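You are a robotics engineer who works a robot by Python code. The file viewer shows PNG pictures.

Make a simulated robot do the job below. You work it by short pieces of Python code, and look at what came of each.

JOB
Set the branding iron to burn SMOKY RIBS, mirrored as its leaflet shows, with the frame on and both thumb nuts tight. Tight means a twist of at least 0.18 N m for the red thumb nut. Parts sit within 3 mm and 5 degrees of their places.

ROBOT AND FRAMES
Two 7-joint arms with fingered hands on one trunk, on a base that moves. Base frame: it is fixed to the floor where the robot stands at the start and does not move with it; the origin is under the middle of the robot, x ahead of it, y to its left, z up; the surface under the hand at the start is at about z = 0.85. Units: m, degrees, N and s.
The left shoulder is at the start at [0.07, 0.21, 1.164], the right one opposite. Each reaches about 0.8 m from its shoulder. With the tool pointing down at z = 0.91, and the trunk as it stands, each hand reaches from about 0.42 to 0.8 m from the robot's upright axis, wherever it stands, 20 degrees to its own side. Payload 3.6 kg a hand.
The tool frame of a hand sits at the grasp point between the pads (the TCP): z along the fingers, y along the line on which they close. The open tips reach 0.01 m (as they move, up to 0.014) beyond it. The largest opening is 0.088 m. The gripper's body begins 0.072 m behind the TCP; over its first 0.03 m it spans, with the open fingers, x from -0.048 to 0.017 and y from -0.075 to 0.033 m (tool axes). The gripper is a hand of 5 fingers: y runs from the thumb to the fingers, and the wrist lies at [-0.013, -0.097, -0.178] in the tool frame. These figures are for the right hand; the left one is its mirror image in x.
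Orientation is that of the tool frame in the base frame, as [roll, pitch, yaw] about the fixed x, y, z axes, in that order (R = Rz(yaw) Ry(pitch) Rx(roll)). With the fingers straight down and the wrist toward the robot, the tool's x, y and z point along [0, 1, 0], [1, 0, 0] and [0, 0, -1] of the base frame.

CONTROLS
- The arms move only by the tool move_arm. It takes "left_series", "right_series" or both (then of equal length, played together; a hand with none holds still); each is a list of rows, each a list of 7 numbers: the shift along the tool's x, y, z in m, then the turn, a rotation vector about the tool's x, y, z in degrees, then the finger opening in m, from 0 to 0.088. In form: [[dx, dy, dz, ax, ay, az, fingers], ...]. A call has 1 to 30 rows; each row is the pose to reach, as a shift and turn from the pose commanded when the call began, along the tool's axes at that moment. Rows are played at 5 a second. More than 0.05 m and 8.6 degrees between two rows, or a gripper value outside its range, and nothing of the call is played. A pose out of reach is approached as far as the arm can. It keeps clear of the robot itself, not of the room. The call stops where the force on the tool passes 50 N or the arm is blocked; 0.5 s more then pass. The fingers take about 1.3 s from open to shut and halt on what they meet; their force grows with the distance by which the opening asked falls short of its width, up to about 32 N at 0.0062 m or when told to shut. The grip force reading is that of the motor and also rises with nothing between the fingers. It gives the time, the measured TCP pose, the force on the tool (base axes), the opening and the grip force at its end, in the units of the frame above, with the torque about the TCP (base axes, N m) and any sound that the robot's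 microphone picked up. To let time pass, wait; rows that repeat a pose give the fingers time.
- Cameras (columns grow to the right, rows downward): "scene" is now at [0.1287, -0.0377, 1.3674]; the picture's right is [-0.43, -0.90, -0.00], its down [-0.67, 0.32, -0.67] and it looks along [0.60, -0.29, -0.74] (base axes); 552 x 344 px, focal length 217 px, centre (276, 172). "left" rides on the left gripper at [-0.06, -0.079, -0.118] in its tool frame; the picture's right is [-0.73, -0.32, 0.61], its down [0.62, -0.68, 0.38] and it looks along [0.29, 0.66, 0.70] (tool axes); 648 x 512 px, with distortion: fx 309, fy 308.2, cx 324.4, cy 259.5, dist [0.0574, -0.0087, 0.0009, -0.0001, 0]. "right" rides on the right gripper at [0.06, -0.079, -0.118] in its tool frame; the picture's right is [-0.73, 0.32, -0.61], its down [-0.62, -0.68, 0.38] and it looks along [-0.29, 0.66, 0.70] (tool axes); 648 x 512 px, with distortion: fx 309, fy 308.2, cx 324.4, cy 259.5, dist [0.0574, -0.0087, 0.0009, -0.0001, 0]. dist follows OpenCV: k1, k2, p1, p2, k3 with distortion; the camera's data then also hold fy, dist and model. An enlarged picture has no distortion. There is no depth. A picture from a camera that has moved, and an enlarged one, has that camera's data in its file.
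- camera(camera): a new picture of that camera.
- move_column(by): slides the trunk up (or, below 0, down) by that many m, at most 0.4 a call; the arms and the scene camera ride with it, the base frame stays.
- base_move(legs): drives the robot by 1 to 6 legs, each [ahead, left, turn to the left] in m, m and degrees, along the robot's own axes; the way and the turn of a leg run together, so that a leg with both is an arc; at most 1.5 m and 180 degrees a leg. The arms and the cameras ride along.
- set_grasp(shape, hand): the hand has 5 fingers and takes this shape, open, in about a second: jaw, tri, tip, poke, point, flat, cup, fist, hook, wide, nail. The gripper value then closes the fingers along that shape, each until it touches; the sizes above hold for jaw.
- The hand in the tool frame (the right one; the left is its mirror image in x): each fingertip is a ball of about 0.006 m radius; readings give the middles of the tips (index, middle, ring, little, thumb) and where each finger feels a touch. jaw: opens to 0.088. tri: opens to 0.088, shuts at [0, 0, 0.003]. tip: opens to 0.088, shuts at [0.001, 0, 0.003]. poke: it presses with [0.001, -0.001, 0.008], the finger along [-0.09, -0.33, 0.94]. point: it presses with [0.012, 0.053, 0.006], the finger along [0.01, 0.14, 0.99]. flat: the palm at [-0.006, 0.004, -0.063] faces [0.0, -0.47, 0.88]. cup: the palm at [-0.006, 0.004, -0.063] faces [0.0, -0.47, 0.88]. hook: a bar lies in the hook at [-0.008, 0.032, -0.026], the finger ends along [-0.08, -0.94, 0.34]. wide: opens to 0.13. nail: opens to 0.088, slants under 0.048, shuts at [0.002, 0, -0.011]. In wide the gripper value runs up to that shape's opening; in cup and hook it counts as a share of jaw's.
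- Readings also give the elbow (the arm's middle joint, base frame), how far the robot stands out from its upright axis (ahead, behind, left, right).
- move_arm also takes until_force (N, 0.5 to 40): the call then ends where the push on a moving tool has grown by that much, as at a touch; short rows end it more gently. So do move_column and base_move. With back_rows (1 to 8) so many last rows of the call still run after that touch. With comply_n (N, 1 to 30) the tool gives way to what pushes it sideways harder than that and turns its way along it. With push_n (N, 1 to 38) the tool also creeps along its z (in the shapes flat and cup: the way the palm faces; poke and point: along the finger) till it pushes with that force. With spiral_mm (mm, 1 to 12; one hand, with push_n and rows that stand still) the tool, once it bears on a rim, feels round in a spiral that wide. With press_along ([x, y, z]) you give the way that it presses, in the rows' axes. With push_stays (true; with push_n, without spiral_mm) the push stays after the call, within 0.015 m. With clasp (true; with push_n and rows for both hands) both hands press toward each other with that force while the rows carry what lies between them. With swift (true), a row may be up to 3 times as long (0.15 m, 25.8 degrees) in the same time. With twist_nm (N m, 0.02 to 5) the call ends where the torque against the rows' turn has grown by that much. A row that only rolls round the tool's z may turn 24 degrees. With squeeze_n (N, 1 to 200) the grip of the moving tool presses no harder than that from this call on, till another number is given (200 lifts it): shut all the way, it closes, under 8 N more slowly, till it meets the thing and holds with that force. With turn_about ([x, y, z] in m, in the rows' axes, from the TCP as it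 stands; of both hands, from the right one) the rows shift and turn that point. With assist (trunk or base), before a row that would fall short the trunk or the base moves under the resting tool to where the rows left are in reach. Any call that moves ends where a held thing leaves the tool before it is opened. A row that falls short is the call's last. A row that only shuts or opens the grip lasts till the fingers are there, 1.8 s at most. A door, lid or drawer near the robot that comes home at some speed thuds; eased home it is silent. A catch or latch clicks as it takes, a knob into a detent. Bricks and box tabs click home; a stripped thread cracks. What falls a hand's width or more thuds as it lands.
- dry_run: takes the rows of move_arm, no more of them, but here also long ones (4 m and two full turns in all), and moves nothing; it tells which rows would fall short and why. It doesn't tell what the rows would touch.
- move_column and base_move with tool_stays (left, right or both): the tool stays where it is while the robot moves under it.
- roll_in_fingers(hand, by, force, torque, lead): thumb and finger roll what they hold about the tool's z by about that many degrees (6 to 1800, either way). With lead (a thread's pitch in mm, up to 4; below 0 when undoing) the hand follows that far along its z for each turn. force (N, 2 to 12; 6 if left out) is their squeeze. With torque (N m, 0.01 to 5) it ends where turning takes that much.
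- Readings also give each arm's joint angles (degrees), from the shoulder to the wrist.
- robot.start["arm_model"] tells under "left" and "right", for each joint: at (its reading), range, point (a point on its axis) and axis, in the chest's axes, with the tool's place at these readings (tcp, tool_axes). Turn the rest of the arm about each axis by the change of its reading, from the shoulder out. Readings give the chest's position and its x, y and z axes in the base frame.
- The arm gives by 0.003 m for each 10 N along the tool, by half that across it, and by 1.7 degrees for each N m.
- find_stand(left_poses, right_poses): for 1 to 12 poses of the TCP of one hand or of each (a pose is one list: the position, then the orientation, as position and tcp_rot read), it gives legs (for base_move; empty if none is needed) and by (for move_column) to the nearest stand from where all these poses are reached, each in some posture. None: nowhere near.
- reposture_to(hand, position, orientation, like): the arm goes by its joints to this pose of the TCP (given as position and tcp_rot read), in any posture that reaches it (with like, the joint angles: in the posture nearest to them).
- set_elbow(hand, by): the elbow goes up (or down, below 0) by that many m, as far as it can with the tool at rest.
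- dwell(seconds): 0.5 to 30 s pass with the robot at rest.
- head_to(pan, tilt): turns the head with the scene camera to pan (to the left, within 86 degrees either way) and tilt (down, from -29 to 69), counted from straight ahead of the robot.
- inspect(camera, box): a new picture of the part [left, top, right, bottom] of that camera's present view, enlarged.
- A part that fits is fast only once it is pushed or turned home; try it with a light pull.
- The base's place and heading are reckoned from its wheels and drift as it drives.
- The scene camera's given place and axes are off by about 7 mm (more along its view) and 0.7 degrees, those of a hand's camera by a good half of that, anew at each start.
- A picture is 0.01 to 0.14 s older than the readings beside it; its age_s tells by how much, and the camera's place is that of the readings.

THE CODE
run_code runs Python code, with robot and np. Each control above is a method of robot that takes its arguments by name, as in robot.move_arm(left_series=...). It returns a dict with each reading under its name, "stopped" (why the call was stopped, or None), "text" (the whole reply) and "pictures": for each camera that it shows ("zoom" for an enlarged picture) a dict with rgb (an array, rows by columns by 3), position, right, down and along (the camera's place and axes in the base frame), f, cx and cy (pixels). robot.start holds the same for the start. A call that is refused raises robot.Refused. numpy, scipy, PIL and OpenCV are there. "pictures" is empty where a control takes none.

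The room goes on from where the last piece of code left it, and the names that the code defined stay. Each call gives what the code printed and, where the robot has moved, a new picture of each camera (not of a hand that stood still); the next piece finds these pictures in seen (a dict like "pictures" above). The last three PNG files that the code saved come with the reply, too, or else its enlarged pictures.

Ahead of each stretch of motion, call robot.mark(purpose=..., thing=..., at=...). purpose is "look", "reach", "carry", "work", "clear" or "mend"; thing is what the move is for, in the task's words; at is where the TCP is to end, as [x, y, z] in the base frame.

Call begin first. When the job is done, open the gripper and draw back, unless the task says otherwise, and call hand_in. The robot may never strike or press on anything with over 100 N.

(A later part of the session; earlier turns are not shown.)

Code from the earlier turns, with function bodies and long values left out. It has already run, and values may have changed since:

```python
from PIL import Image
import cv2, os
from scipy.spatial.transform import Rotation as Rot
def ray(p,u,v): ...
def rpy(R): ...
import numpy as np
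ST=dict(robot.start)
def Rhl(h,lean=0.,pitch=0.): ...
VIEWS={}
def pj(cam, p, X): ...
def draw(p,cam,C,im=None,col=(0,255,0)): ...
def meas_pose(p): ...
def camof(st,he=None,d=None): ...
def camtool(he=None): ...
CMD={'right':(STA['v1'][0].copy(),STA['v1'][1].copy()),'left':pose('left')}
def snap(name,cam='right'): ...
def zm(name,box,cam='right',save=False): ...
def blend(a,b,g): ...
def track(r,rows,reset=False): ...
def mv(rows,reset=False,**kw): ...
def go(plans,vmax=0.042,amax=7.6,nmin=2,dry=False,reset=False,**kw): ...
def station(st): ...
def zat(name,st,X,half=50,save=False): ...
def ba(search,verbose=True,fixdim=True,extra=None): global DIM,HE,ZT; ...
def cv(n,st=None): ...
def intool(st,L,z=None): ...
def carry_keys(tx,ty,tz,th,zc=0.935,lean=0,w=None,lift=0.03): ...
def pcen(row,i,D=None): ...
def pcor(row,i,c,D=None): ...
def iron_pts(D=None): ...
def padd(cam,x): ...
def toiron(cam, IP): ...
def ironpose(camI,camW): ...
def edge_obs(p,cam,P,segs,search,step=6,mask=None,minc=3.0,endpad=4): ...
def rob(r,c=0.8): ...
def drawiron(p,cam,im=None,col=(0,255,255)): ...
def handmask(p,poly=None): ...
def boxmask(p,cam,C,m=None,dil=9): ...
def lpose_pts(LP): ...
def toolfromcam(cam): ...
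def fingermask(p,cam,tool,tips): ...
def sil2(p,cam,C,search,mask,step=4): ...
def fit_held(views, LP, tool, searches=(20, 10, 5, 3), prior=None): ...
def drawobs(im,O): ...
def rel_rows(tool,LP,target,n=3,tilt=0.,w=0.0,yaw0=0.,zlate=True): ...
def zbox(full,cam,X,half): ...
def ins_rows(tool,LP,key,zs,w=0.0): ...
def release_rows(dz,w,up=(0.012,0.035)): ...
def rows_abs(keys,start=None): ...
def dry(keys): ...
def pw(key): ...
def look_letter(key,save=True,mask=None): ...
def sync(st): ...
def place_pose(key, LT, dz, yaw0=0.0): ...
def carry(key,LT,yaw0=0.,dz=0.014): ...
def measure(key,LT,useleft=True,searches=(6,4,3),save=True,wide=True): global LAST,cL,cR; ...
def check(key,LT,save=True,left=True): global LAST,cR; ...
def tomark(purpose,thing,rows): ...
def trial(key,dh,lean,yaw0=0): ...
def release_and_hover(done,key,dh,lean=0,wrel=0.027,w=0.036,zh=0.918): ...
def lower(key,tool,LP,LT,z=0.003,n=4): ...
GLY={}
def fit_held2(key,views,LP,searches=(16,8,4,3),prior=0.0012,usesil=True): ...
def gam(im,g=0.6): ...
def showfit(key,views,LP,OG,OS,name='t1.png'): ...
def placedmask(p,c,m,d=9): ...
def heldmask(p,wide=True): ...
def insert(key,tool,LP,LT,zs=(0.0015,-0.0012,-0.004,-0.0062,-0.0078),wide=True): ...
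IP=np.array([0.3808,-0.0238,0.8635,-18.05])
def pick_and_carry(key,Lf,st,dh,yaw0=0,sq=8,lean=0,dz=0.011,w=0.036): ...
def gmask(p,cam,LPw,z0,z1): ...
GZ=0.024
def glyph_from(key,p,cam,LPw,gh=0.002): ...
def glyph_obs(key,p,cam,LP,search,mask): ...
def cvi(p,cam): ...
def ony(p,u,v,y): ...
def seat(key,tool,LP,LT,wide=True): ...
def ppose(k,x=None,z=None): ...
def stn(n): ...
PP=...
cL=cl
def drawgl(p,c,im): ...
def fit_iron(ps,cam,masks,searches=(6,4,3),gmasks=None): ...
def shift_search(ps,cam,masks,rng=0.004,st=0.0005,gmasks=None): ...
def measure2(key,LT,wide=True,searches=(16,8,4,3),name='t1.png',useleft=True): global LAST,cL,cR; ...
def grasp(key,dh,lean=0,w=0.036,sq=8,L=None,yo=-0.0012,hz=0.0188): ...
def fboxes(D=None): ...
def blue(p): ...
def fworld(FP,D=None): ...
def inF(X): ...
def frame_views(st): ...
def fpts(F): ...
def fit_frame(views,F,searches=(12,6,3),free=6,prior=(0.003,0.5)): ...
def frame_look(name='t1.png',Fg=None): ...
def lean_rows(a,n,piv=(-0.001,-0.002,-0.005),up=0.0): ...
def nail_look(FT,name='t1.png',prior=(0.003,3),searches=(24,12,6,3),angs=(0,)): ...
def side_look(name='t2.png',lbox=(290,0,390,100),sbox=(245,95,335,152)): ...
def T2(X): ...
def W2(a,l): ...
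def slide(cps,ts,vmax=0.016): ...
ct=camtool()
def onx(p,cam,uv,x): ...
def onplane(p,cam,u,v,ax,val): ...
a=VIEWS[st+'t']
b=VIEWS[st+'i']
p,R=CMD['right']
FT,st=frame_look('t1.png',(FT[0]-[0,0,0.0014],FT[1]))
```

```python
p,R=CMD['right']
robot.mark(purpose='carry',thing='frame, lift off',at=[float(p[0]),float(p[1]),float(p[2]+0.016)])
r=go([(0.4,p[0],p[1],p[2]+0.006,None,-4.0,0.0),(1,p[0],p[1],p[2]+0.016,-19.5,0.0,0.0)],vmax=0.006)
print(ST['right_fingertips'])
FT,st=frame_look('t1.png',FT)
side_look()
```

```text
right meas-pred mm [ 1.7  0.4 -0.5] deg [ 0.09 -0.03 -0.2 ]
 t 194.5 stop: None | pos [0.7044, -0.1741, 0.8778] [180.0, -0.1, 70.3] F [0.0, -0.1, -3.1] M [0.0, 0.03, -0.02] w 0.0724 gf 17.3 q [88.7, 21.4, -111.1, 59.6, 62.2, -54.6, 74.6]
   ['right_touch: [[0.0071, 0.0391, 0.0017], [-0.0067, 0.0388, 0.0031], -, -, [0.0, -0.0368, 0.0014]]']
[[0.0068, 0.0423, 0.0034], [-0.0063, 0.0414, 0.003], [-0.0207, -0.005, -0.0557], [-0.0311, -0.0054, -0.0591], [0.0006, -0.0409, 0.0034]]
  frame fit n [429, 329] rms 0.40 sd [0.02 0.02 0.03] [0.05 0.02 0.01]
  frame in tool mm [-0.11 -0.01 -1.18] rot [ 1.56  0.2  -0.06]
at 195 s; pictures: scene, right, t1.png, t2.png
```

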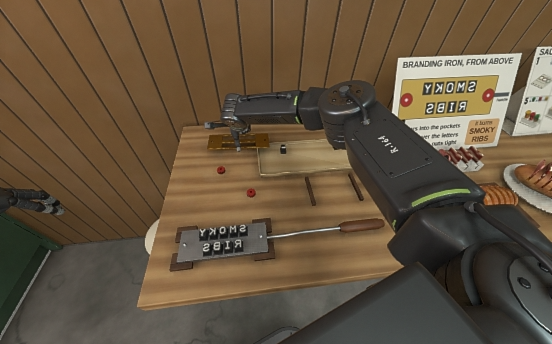

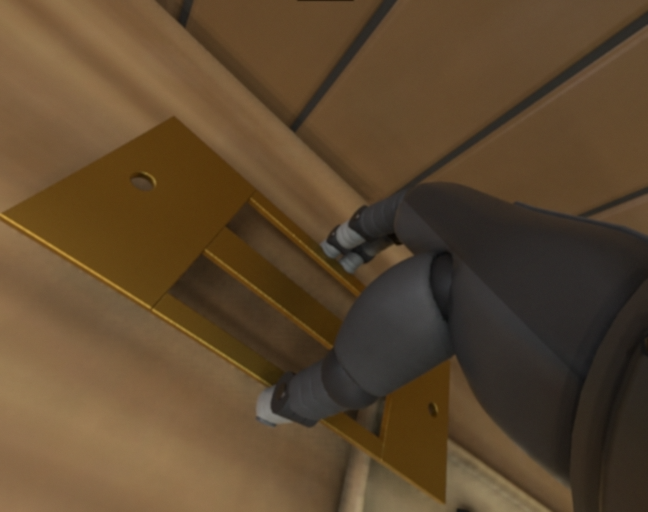

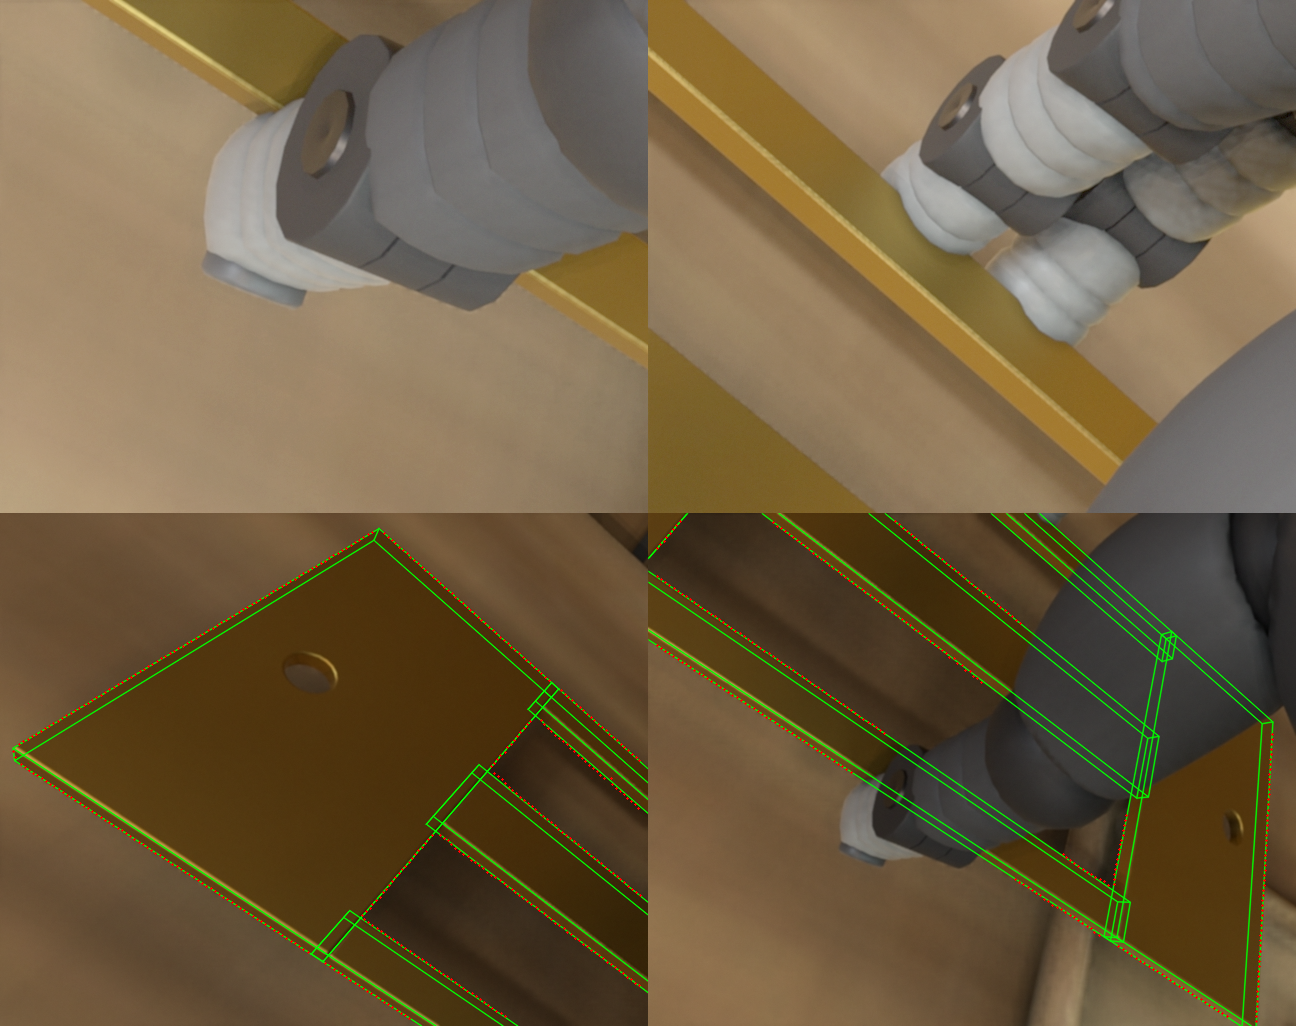

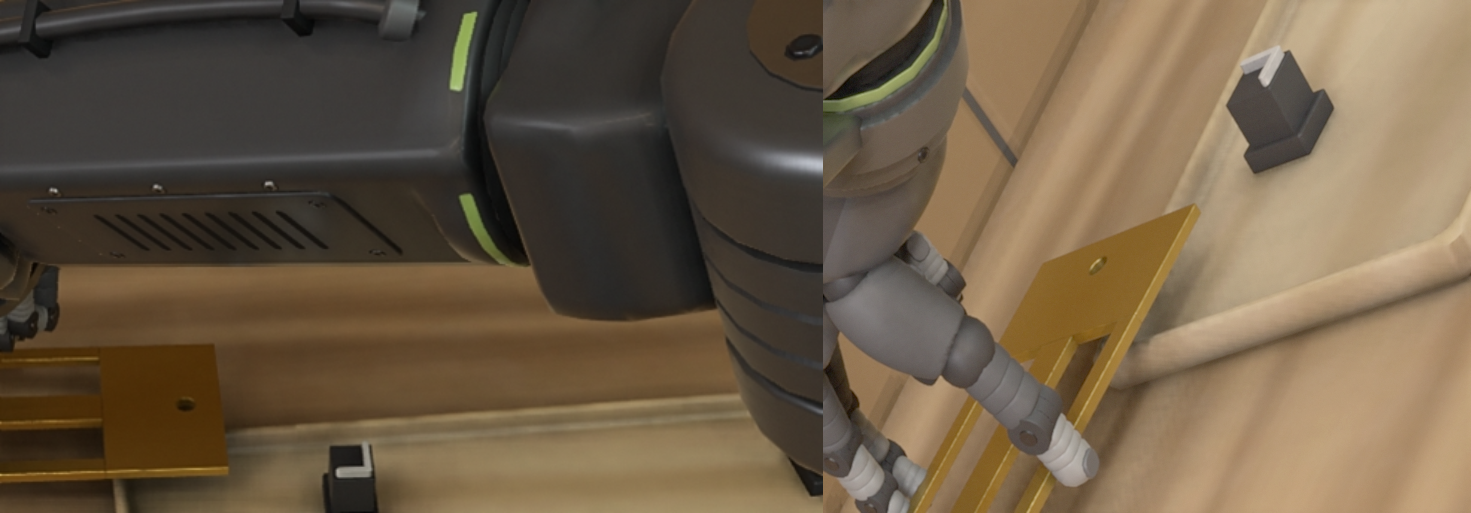

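```python
p,R=CMD['right']
tx,ty=IP[0],IP[1]
keysF=[(0.12,p[0]+0.04*(tx-p[0]),p[1]+0.04*(ty-p[1]),0.897,-19.4,0.3,0.0),(0.5,(p[0]+tx)/2,(p[1]+ty)/2,0.912,-18.7,0.9,0.0),(0.9,tx+0.02*(p[0]-tx),ty+0.02*(p[1]-ty),0.907,-18.05,1.4,0.0),(1,tx,ty,0.897,-18.0,1.4,0.0)]
r=go(keysF,vmax=0.022,dry=True)
r=dry([(tx,ty,0.897,-18.0,1.4,0.0),(tx,ty,0.866,-18.0,1.4,0.0)])
print(r['text'])
# check sign of lean that levels the frame
for l in (-1.4,0,1.4): print(l,np.round(rpy(Rhl(-18,l)@FT[1]),2))
```

```text
19 rows: every row is in reach
every row is in reach
every row is in reach
right fingertips at the last pose, as now bent (base frame): [[0.423, -0.03, 0.863], [0.419, -0.043, 0.862], [0.369, -0.043, 0.92], [0.366, -0.053, 0.924], [0.342, -0.011, 0.863]]
-1.4 [  0.16   0.2  -18.07]
0 [  1.56   0.2  -18.06]
1.4 [  2.96   0.21 -18.06]
at 195 s; pictures: scene
```

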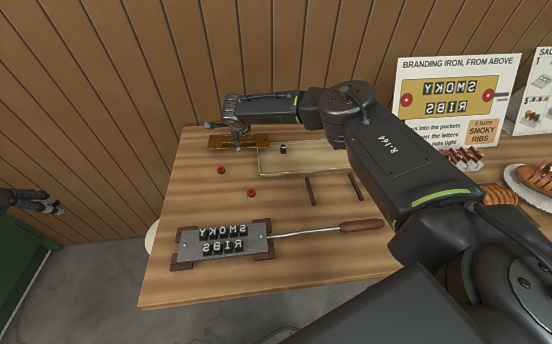

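```python
keysF=[(0.12,p[0]+0.04*(tx-p[0]),p[1]+0.04*(ty-p[1]),0.897,-19.4,-0.3,0.0),(0.5,(p[0]+tx)/2,(p[1]+ty)/2,0.912,-18.7,-0.9,0.0),(0.9,tx+0.02*(p[0]-tx),ty+0.02*(p[1]-ty),0.907,-18.05,-1.5,0.0),(1,tx,ty,0.897,-18.0,-1.5,0.0)]
r=go(keysF,vmax=0.022,dry=True)
r2=dry([(tx,ty,0.897,-18.0,-1.5,0.0),(tx,ty,0.866,-18.0,-1.5,0.0)])
if 'every row' in r['text'] and 'every row' in r2['text']:
    robot.mark(purpose='carry',thing='frame, over the letters on the iron',at=[float(tx),float(ty),0.897])
    r=go(keysF,vmax=0.022)
    FT,st=frame_look('t1.png',FT)
    snap('lf','left');Image.fromarray(gam(VIEWS['lf']['rgb'])).save('t2.png')
```

```text
19 rows: every row is in reach
every row is in reach
right meas-pred mm [-1.7  2.1 -1.1] deg [ 0.32  0.   -0.1 ]
 t 198.9 stop: None | pos [0.3791, -0.0217, 0.8959] [-179.9, 1.2, 71.9] F [-0.1, 1.2, -4.0] M [-0.03, -0.01, -0.01] w 0.0737 gf 17.6 q [114.6, 2.2, -128.8, 128.7, 63.7, -76.5, 148.7]
   ['right_touch: [[0.0081, 0.0392, 0.0024], [-0.0067, 0.0394, 0.0035], -, -, [0.0005, -0.0372, 0.001]]']
  frame fit n [427, 331] rms 0.72 sd [0.03 0.02 0.03] [0.05 0.03 0.02]
  frame in tool mm [ 0.37 -0.07 -0.25] rot [0.84 0.24 0.26]
at 199 s; pictures: scene, right, t1.png, t2.png
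```

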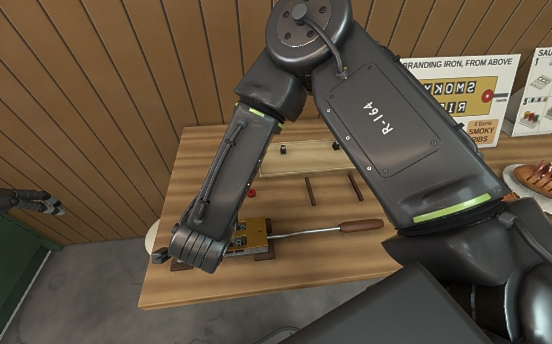

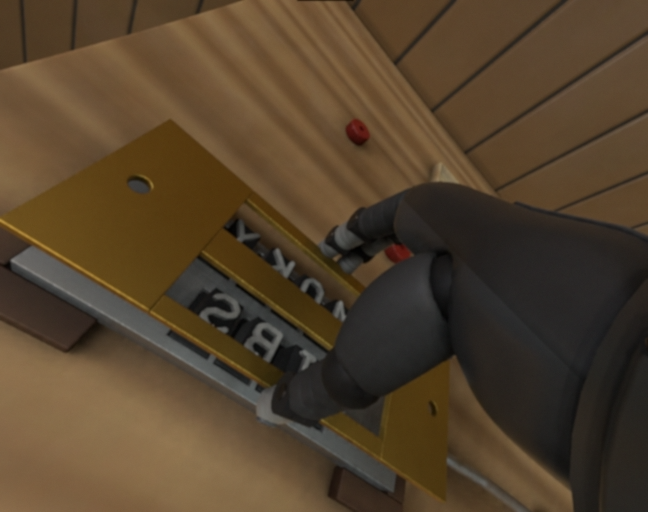

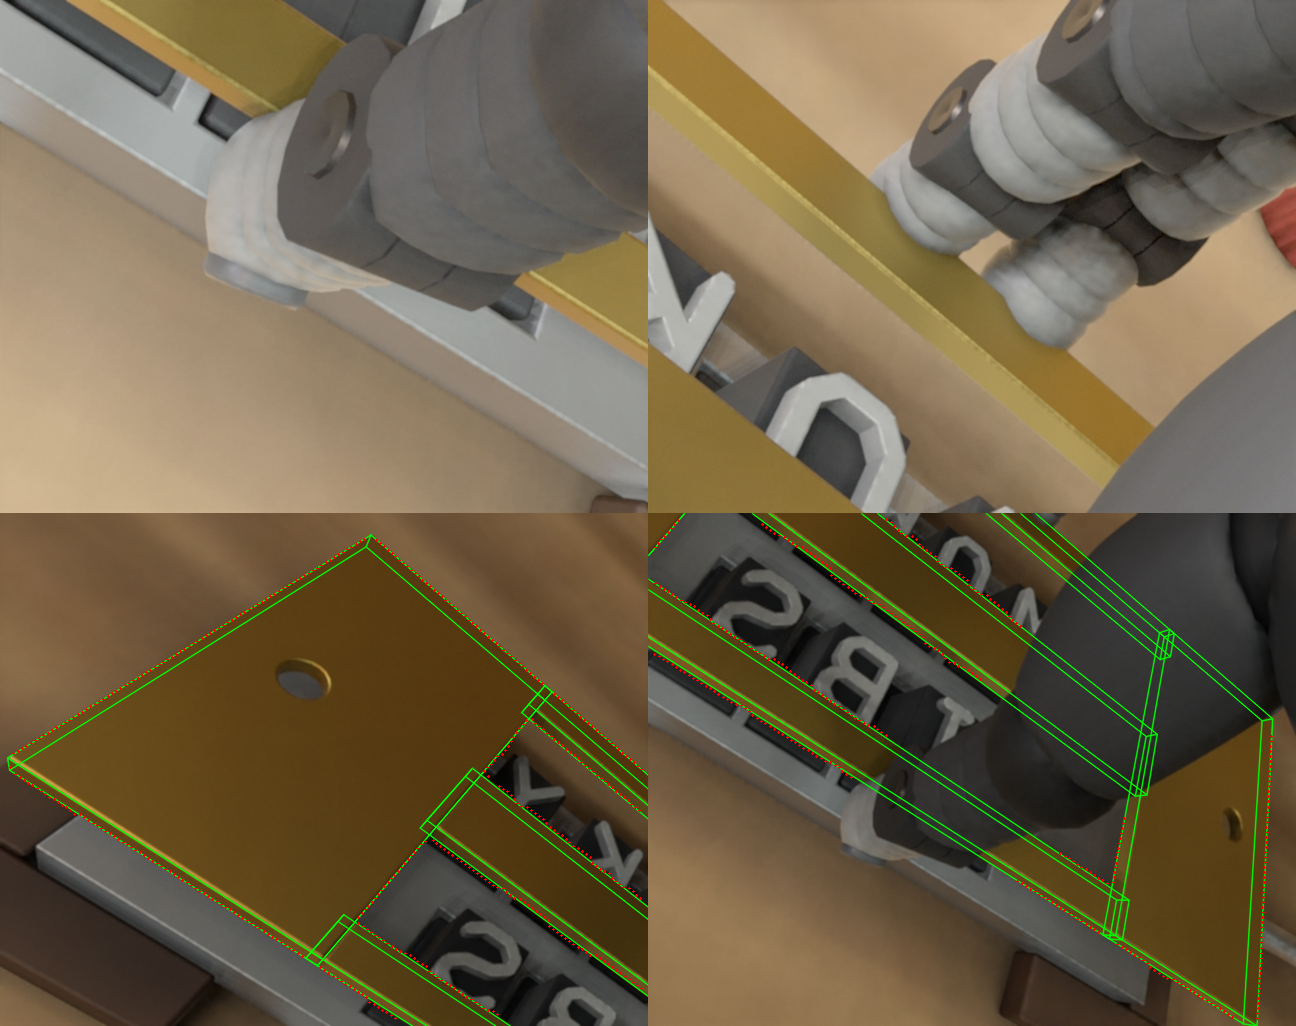

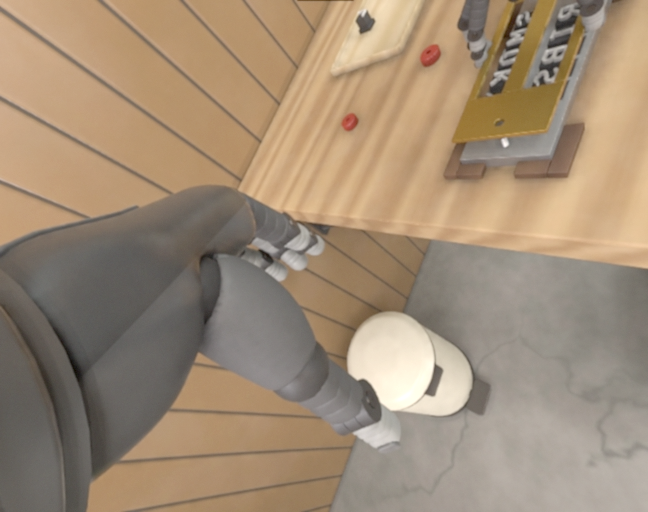

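```python
POLYG=np.array([(245,410),(272,370),(315,350),(335,325),(345,300),(328,282),(312,255),(318,228),(398,190),(420,175),(648,220),(648,512),(560,512),(450,365),(380,405),(320,440),(275,455),(245,445)],float)
def frame_on_iron(FT,st,camI=None,rng=0.004,name='t1.png'):
    ct=camtool()
    ps=[zm(st+'g1',[180,195,360,337]),zm(st+'g2',[150,270,330,412])]
    gm=[boxmask(p,ct,fpts(FT),handmask(p,POLYG),dil=9) for p in ps]
    cam=toiron(camof(st),IP) if camI is None else camI
    c0=cam
    cam=shift_search(ps,cam,gm,rng=rng,gmasks=gm)
    cam,n,rms=fit_iron(ps,cam,gm,searches=(6,4,3),gmasks=gm)
    tool=toolfromcam(cam);FI=(tool[0]+tool[1]@FT[0],tool[1]@FT[1])
    print('  iron fit n',n,'rms %.2f'%rms,'cam shift mm',np.round((cam[0]-c0[0])*1000,2),'rot',np.round(Rot.from_matrix(cam[1]@c0[1].T).as_rotvec(degrees=True),2))
    print('  frame in iron mm',np.round(FI[0]*1000,2),'rpy',np.round(rpy(FI[1]),2))
    for sg in (1,-1): print('   hole',sg,np.round((FI[0]+FI[1]@[0,sg*0.0905,-0.0035])*1000,2))
    ims=[]
    for p in ps:
        im=draw(p,cam,fpts(FI),gam(p['rgb']));im=drawiron(p,cam,im)
        for k in PP:
            Lp=ppose(k);Q=GLY[k]['P'];X=np.c_[Q[:,:2],np.full(len(Q),GZ+0.002)]@Lp[1].T+Lp[0]
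            for u,v in pj(cam,p,X):
                if 0<=u<im.shape[1] and 0<=v<im.shape[0]: im[int(v),int(u)]=(255,0,0)
        ims.append(im)
    Image.fromarray(np.hstack(ims)).save(name)
    return cam,tool,FI
camI,toolI,FI=frame_on_iron(FT,st)
pl=zm('lfb',[430,0,630,160],'left');pl2=zm('lfc',[450,70,570,165],'left')
Image.fromarray(np.hstack([drawiron(q,cL,draw(q,cL,fpts(FI))) for q in (pl,pl2)])).save('t2.png')
```

```text
iron fit n 645 rms 0.67 cam shift mm [ 1.38 -0.23  0.91] rot [0.18 0.72 0.08]
  frame in iron mm [-1.03  1.16 33.18] rpy [-0.35  1.02  0.31]
   hole 1 [-1.6  91.64 29.14]
   hole -1 [ -0.59 -89.36  30.23]
at 199 s; pictures: t1.png, t2.png
```

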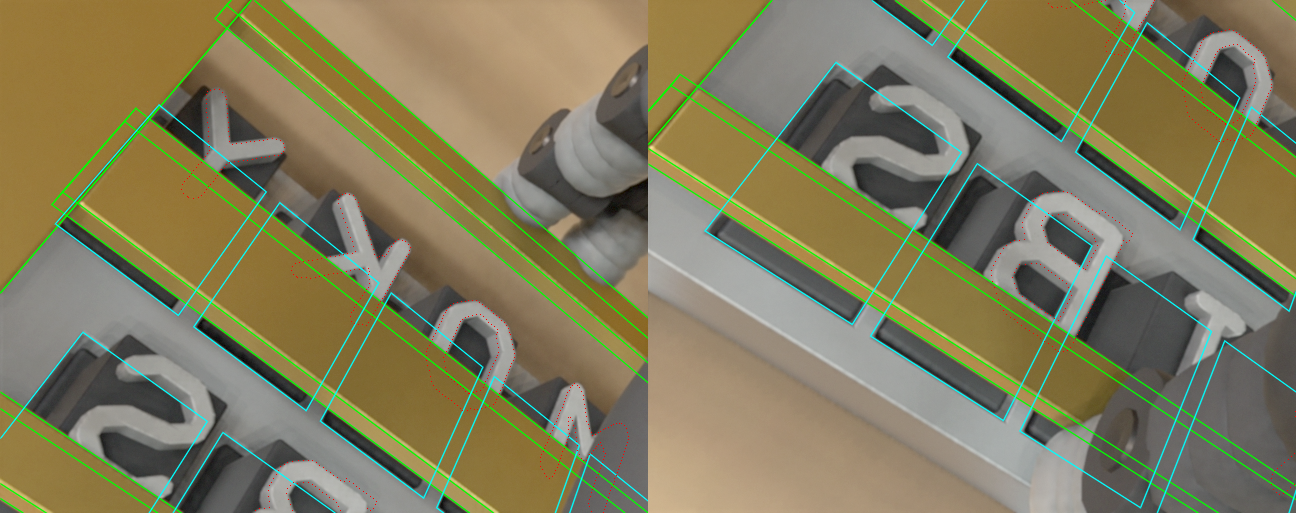

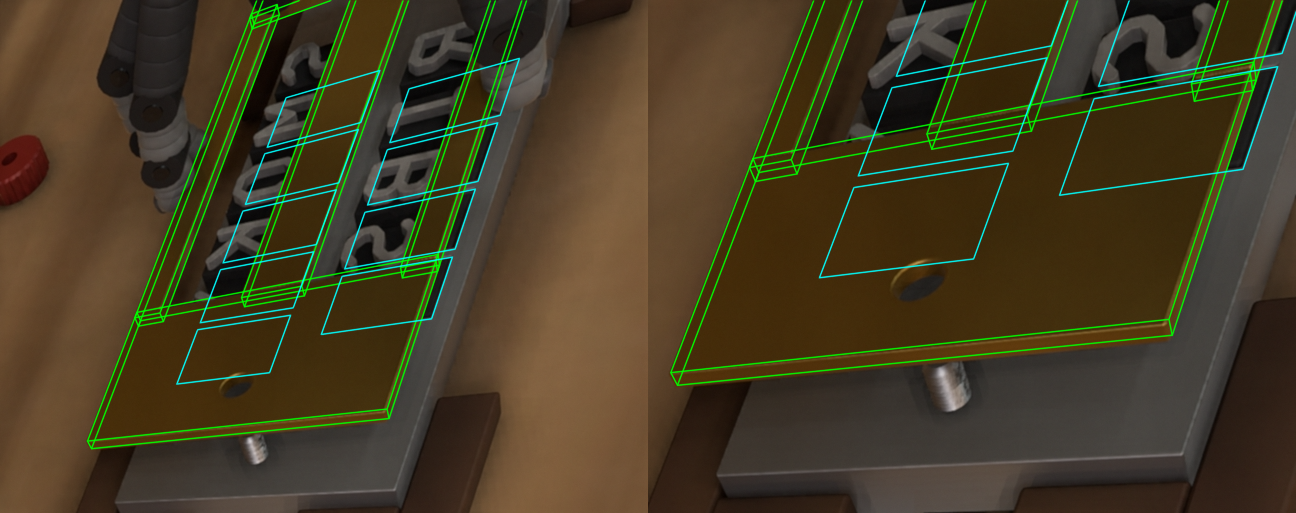

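```python
rows=rel_rows(toolI,FI,(0.0,-0.0002,0.0235),n=3,tilt=0.5)
print(np.round(rows['right_series'],4))
tomark('carry','frame, over the letters',rows)
r=mv(rows)
FT,st=frame_look('t3.png',FT)
camI,toolI,FI=frame_on_iron(FT,st)
pl=zm('lfb',[430,0,630,160],'left');pl2=zm('lfc',[450,70,570,165],'left')
Image.fromarray(np.hstack([drawiron(q,cL,draw(q,cL,fpts(FI),gam(q['rgb']))) for q in (pl,pl2)])).save('t2.png')
```

```text
[[-0.001   0.0008  0.0025 -0.3765  0.1335  0.2418  0.    ]
 [-0.0012  0.0011  0.0072 -0.502   0.1781  0.3224  0.    ]
 [-0.0012  0.0012  0.0097 -0.502   0.1781  0.3224  0.    ]]
right meas-pred mm [ 0.5 -0.  -0.1] deg [-0.04  0.32  0.13]
 t 200.1 stop: None | pos [0.3816, -0.0251, 0.887] [179.8, 1.4, 71.8] F [-0.3, 0.2, -3.4] M [0.0, 0.01, -0.03] w 0.0733 gf 18.5 q [113.3, 1.8, -130.1, 128.3, 61.9, -76.8, 149.6]
   ['right_touch: [[0.0083, 0.0379, 0.0021], [-0.0078, 0.0376, 0.0033], -, -, [0.0009, -0.0378, 0.0012]]']
  frame fit n [430, 330] rms 0.69 sd [0.03 0.02 0.03] [0.05 0.03 0.02]
  frame in tool mm [ 0.73 -0.51 -0.29] rot [ 1.09  0.42 -0.73]
  iron fit n 657 rms 0.68 cam shift mm [ 0.99 -0.77  0.56] rot [0.  0.4 0.3]
  frame in iron mm [ 0.76 -0.64 24.05] rpy [-0.23  0.44 -0.66]
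   hole 1 [ 1.77 89.84 20.18]
   hole -1 [ -0.31 -91.15  20.91]
at 200 s; pictures: scene, right, t3.png, t1.png, t2.png
```

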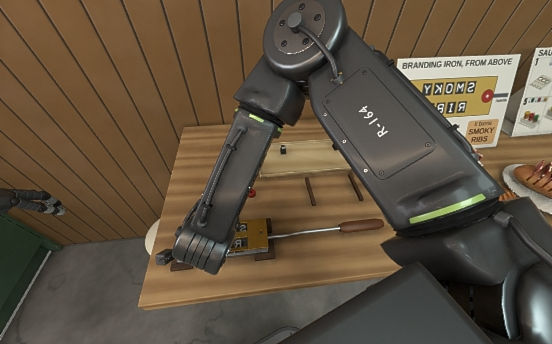

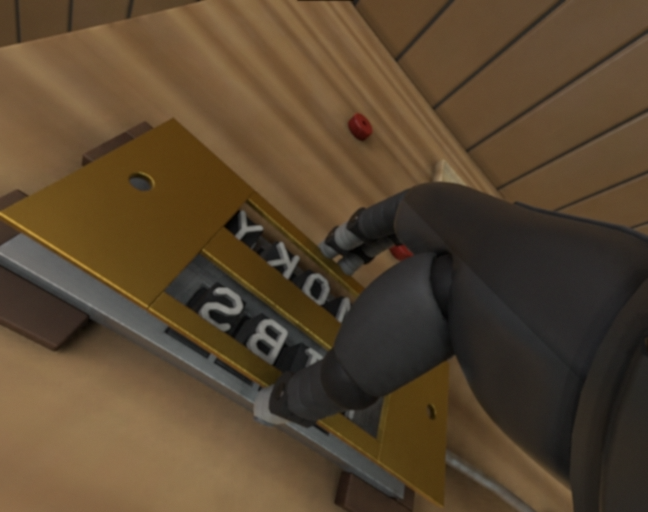

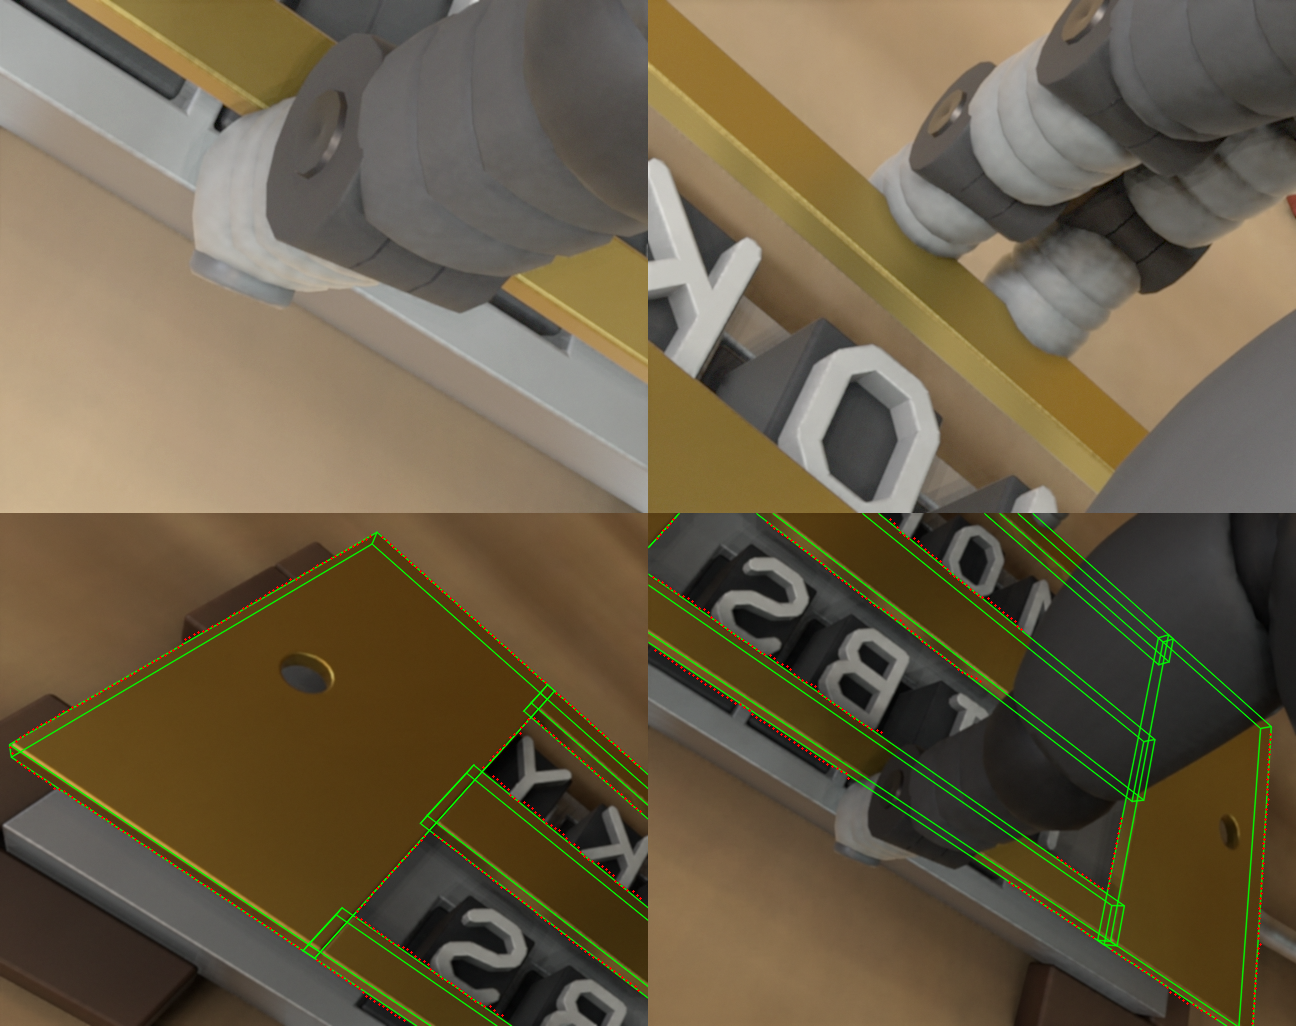

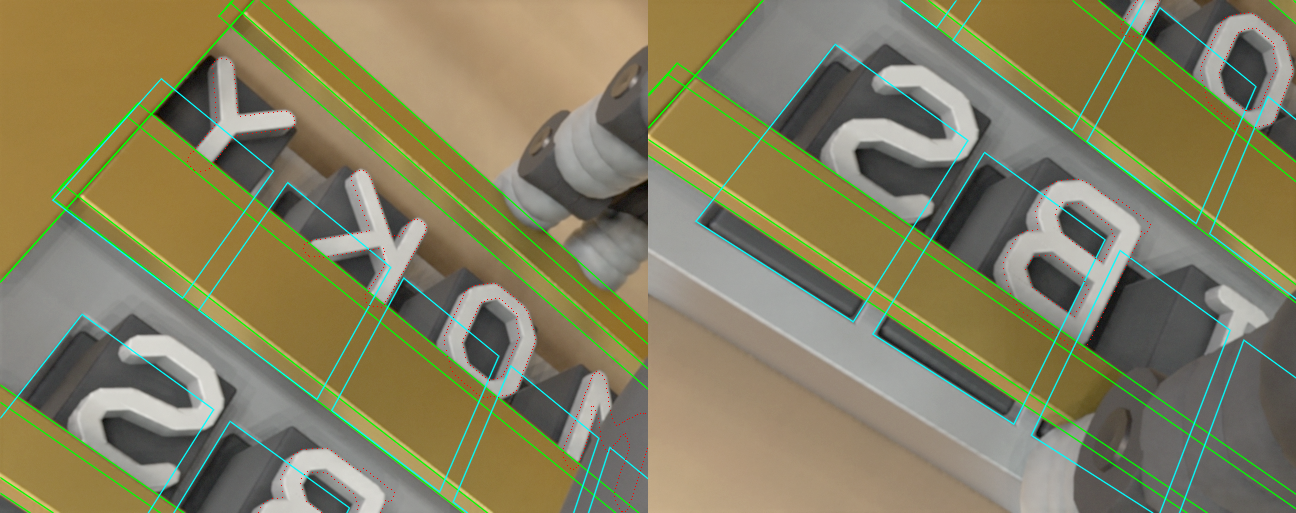

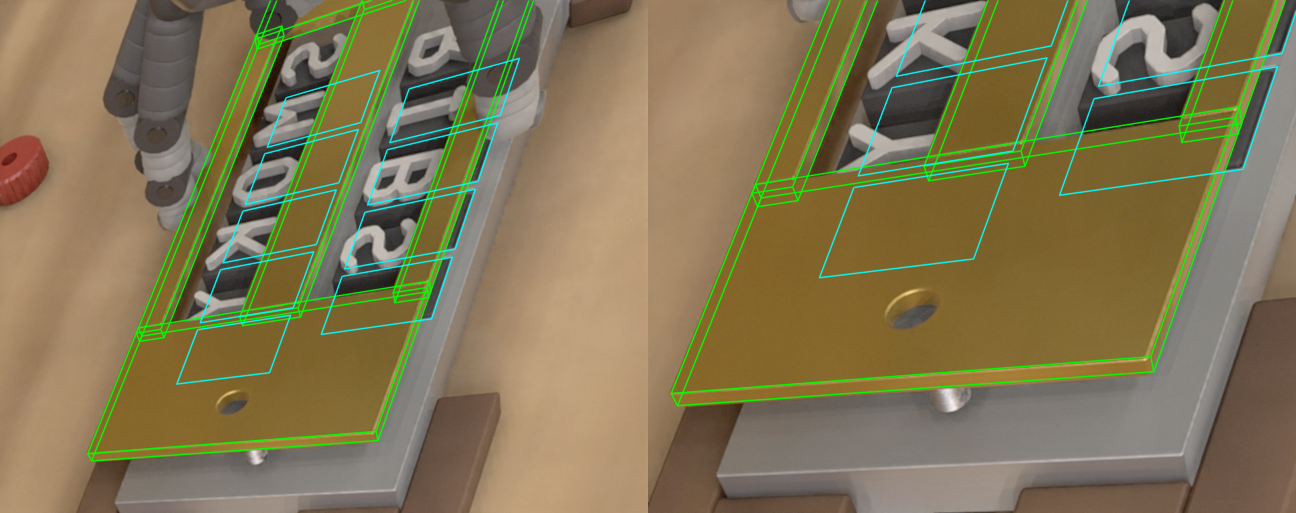

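```python
rows=rel_rows(toolI,FI,(0.0001,-0.0003,0.0165),n=4,tilt=0.0,yaw0=-0.1)
# xy and yaw first, then down
rr=np.array(rows['right_series']);last=rr[-1].copy()
zz=toolI[1].T@np.array([0,0,-1.0]);dz=last[:3]@zz;lat=last[:3]-dz*zz
rows={'right_series':[[*map(float,lat*a+zz*dz*b),*map(float,last[3:6]*a),0.0] for a,b in ((0.85,0.08),(1,0.3),(1,0.65),(1,1))]}
print(np.round(rows['right_series'],4))
tomark('carry','frame, down round the letters',rows)
r=mv(rows,until_force=2.5)
FT,st=frame_look('t3.png',FT)
camI,toolI,FI=frame_on_iron(FT,st)
pl=zm('lfb',[430,0,630,160],'left');pl2=zm('lfc',[450,70,570,165],'left')
Image.fromarray(np.hstack([drawiron(q,cL,draw(q,cL,fpts(FI),gam(q['rgb']))) for q in (pl,pl2)])).save('t2.png')
```

```text
[[ 0.0003 -0.0006  0.0006 -0.011  -0.0003 -0.4759  0.    ]
 [ 0.0004 -0.0006  0.0023 -0.0129 -0.0004 -0.5599  0.    ]
 [ 0.0005 -0.0006  0.0049 -0.0129 -0.0004 -0.5599  0.    ]
 [ 0.0005 -0.0006  0.0075 -0.0129 -0.0004 -0.5599  0.    ]]
right meas-pred mm [ 0.1 -1.1  0.8] deg [-0.28 -0.19  0.06]
 t 201.6 stop: None | pos [0.3809, -0.0257, 0.8803] [179.3, 1.5, 72.3] F [0.4, 1.1, -2.8] M [0.02, -0.01, 0.01] w 0.0729 gf 17.5 q [112.8, 0.8, -131.2, 128.1, 60.8, -76.6, 150.5]
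   ['right_touch: [[0.0069, 0.0384, 0.0025], [-0.0072, 0.0372, 0.0028], -, -, [0.0009, -0.0379, 0.0006]]']
  frame fit n [392, 311] rms 0.81 sd [0.03 0.03 0.04] [0.06 0.03 0.02]
  frame in tool mm [ 0.34 -0.67 -0.73] rot [ 1.63  0.78 -0.29]
  iron fit n 578 rms 0.70 cam shift mm [ 0.15 -1.2  -0.44] rot [0.03 0.26 0.46]
  frame in iron mm [-0.02 -1.3  15.91] rpy [0.26 0.47 0.49]
   hole 1 [-0.82 89.21 12.82]
   hole -1 [  0.72 -91.78  11.99]
at 202 s; pictures: scene, right, t3.png, t1.png, t2.png
```

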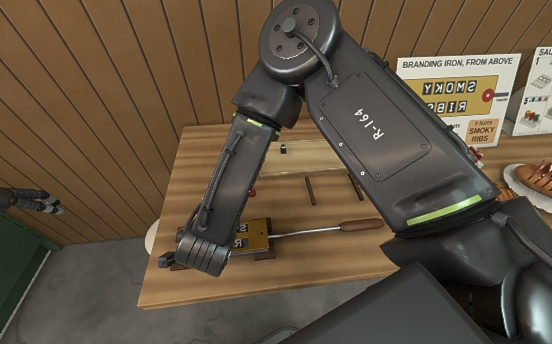

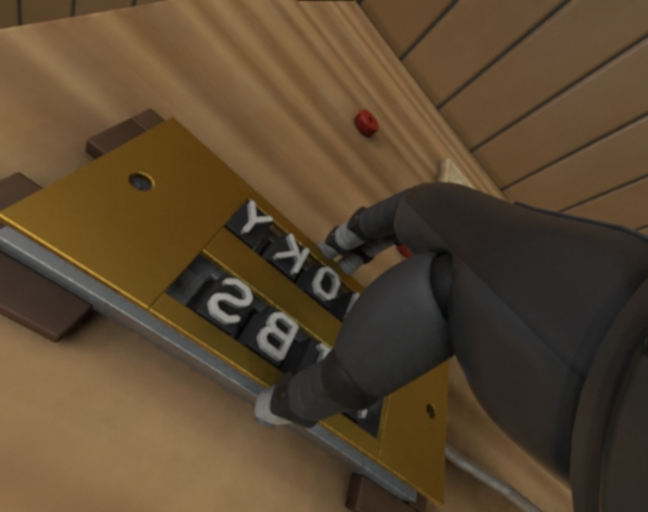

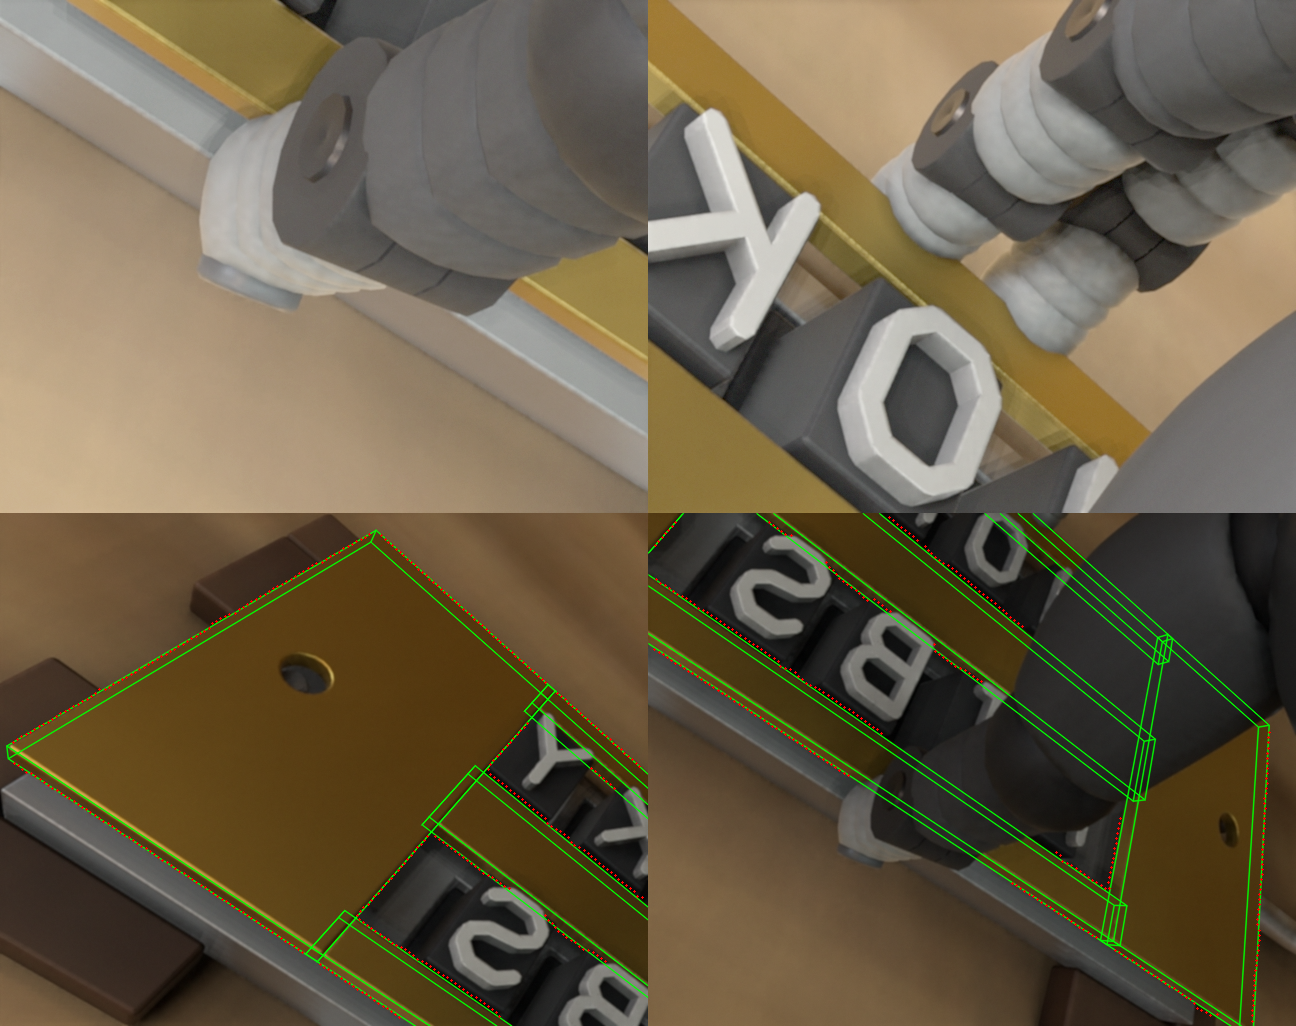

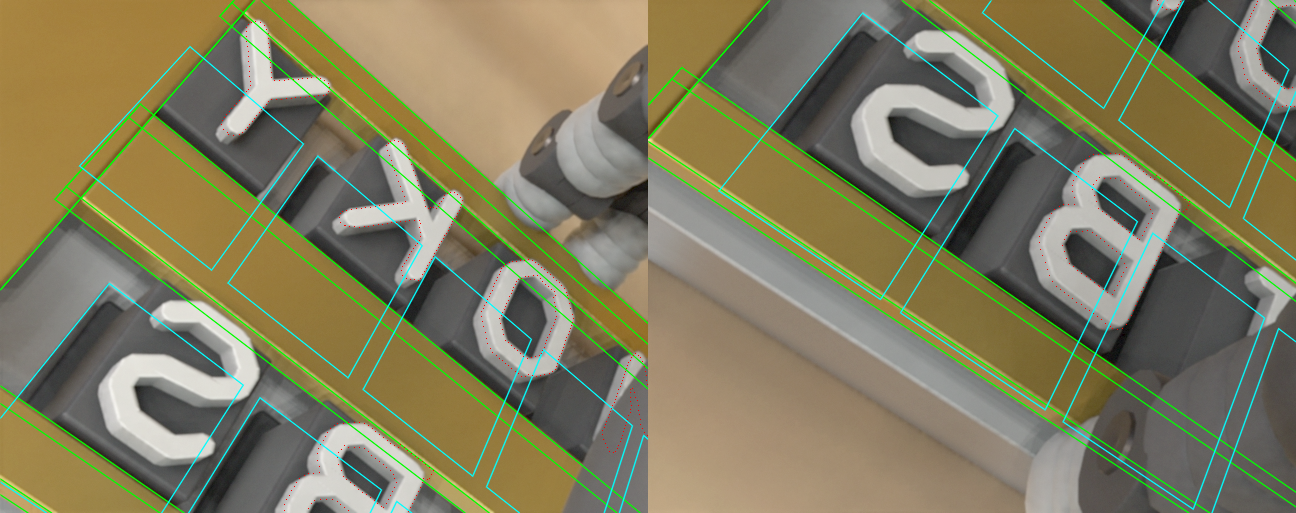

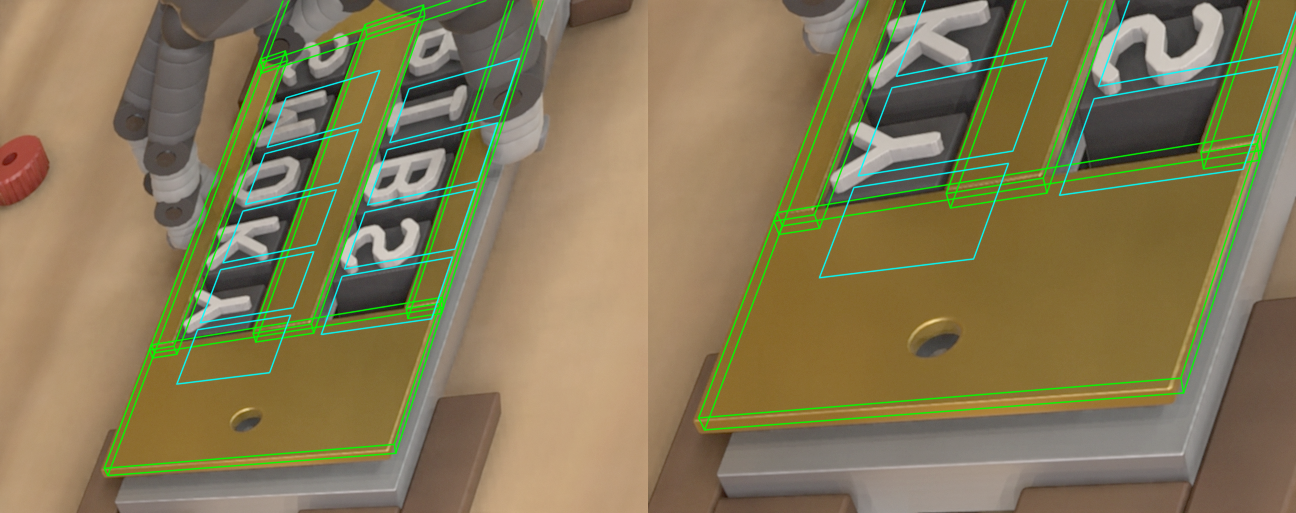

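```python
h1=zm('h1',[110,158,172,207]);h2=zm('h2',[402,388,462,436]);h3=zm('h3',[485,112,527,145],'left')
def circ(c,r,n=60,R=np.eye(3)):
    t=np.linspace(0,2*np.pi,n);return c+np.c_[r*np.cos(t),r*np.sin(t),0*t]@R.T
def dcirc(im,p,cam,C,col):
    cv2.polylines(im,[(pj(cam,p,C)*16).astype(np.int32)],True,col,1,cv2.LINE_AA,4)
ims=[]
for p,cam,sg,sy in ((h1,camI,1,0.0902),(h2,camI,-1,-0.0916),(h3,cL,1,0.0902)):
    im=gam(p['rgb']).copy()
    dcirc(im,p,cam,circ(FI[0]+FI[1]@[0,sg*0.0905,0],0.0038,R=FI[1]),(0,255,0))
    dcirc(im,p,cam,circ(np.array([0,sy,0.0108]),0.0025),(255,0,0))
    ims.append(im)
Image.fromarray(np.hstack(ims)).save('t1.png')
```

```text
at 202 s; pictures: t1.png
```

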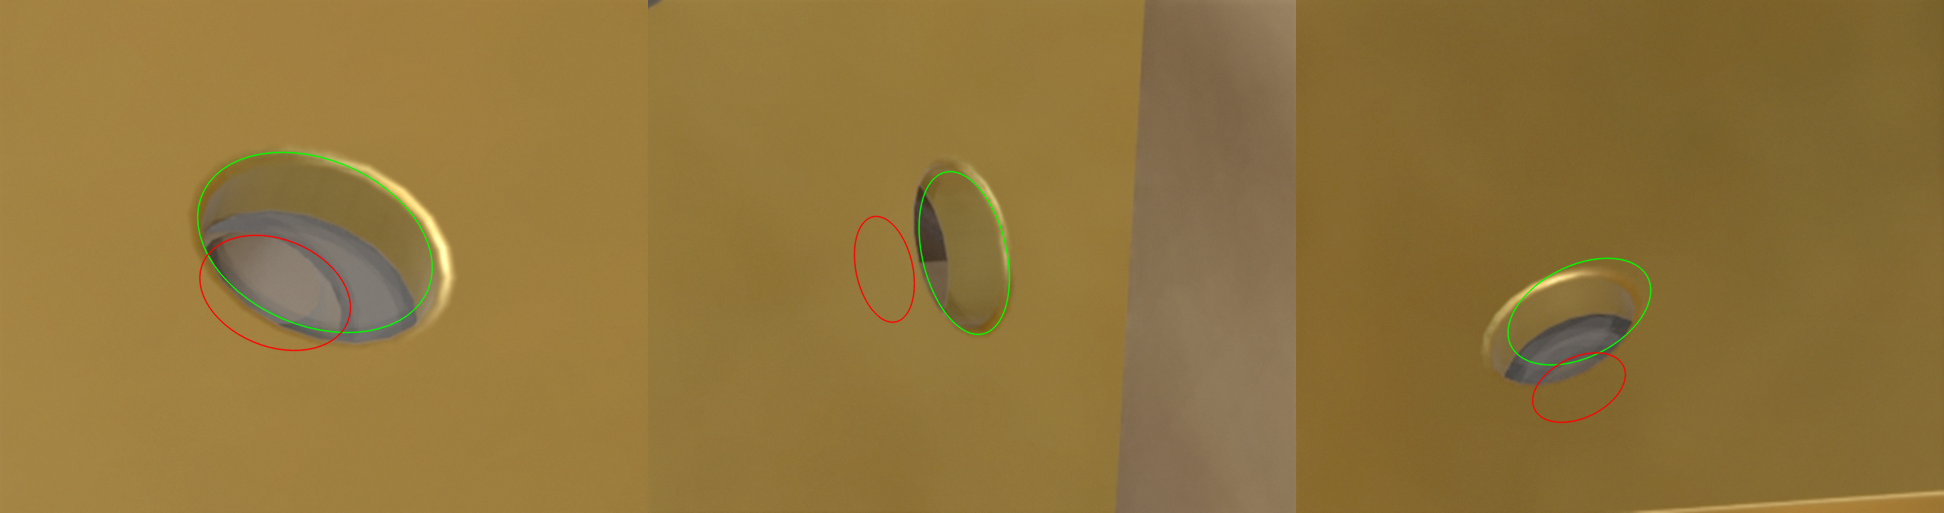

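```python
def tri2(rs):
    A=np.zeros((3,3));b=np.zeros(3)
    for o,d in rs:
        d=d/np.linalg.norm(d);P=np.eye(3)-np.outer(d,d);A+=P;b+=P@o
    X=np.linalg.solve(A,b);return X,[np.linalg.norm(np.cross(X-o,d/np.linalg.norm(d))) for o,d in rs]
X,e=tri2([ray(cvi(h1,camI),321,245),ray(cvi(h3,cL),266,327)]);print(X*1000,e)
print(onplane(h2,camI,313,246,2,0.0155)*1000)
print(camI[0],cL[0])
```

```text
[ 0.1685 89.3562 15.1496] [np.float64(0.0001447983291154496), np.float64(0.00014479832911548721)]
[  0.9013 -91.4975  15.5   ]
[-0.0781  0.0559  0.1303] [-0.1123  0.3083  0.2727]
at 202 s; pictures: none, as the robot has not moved
```

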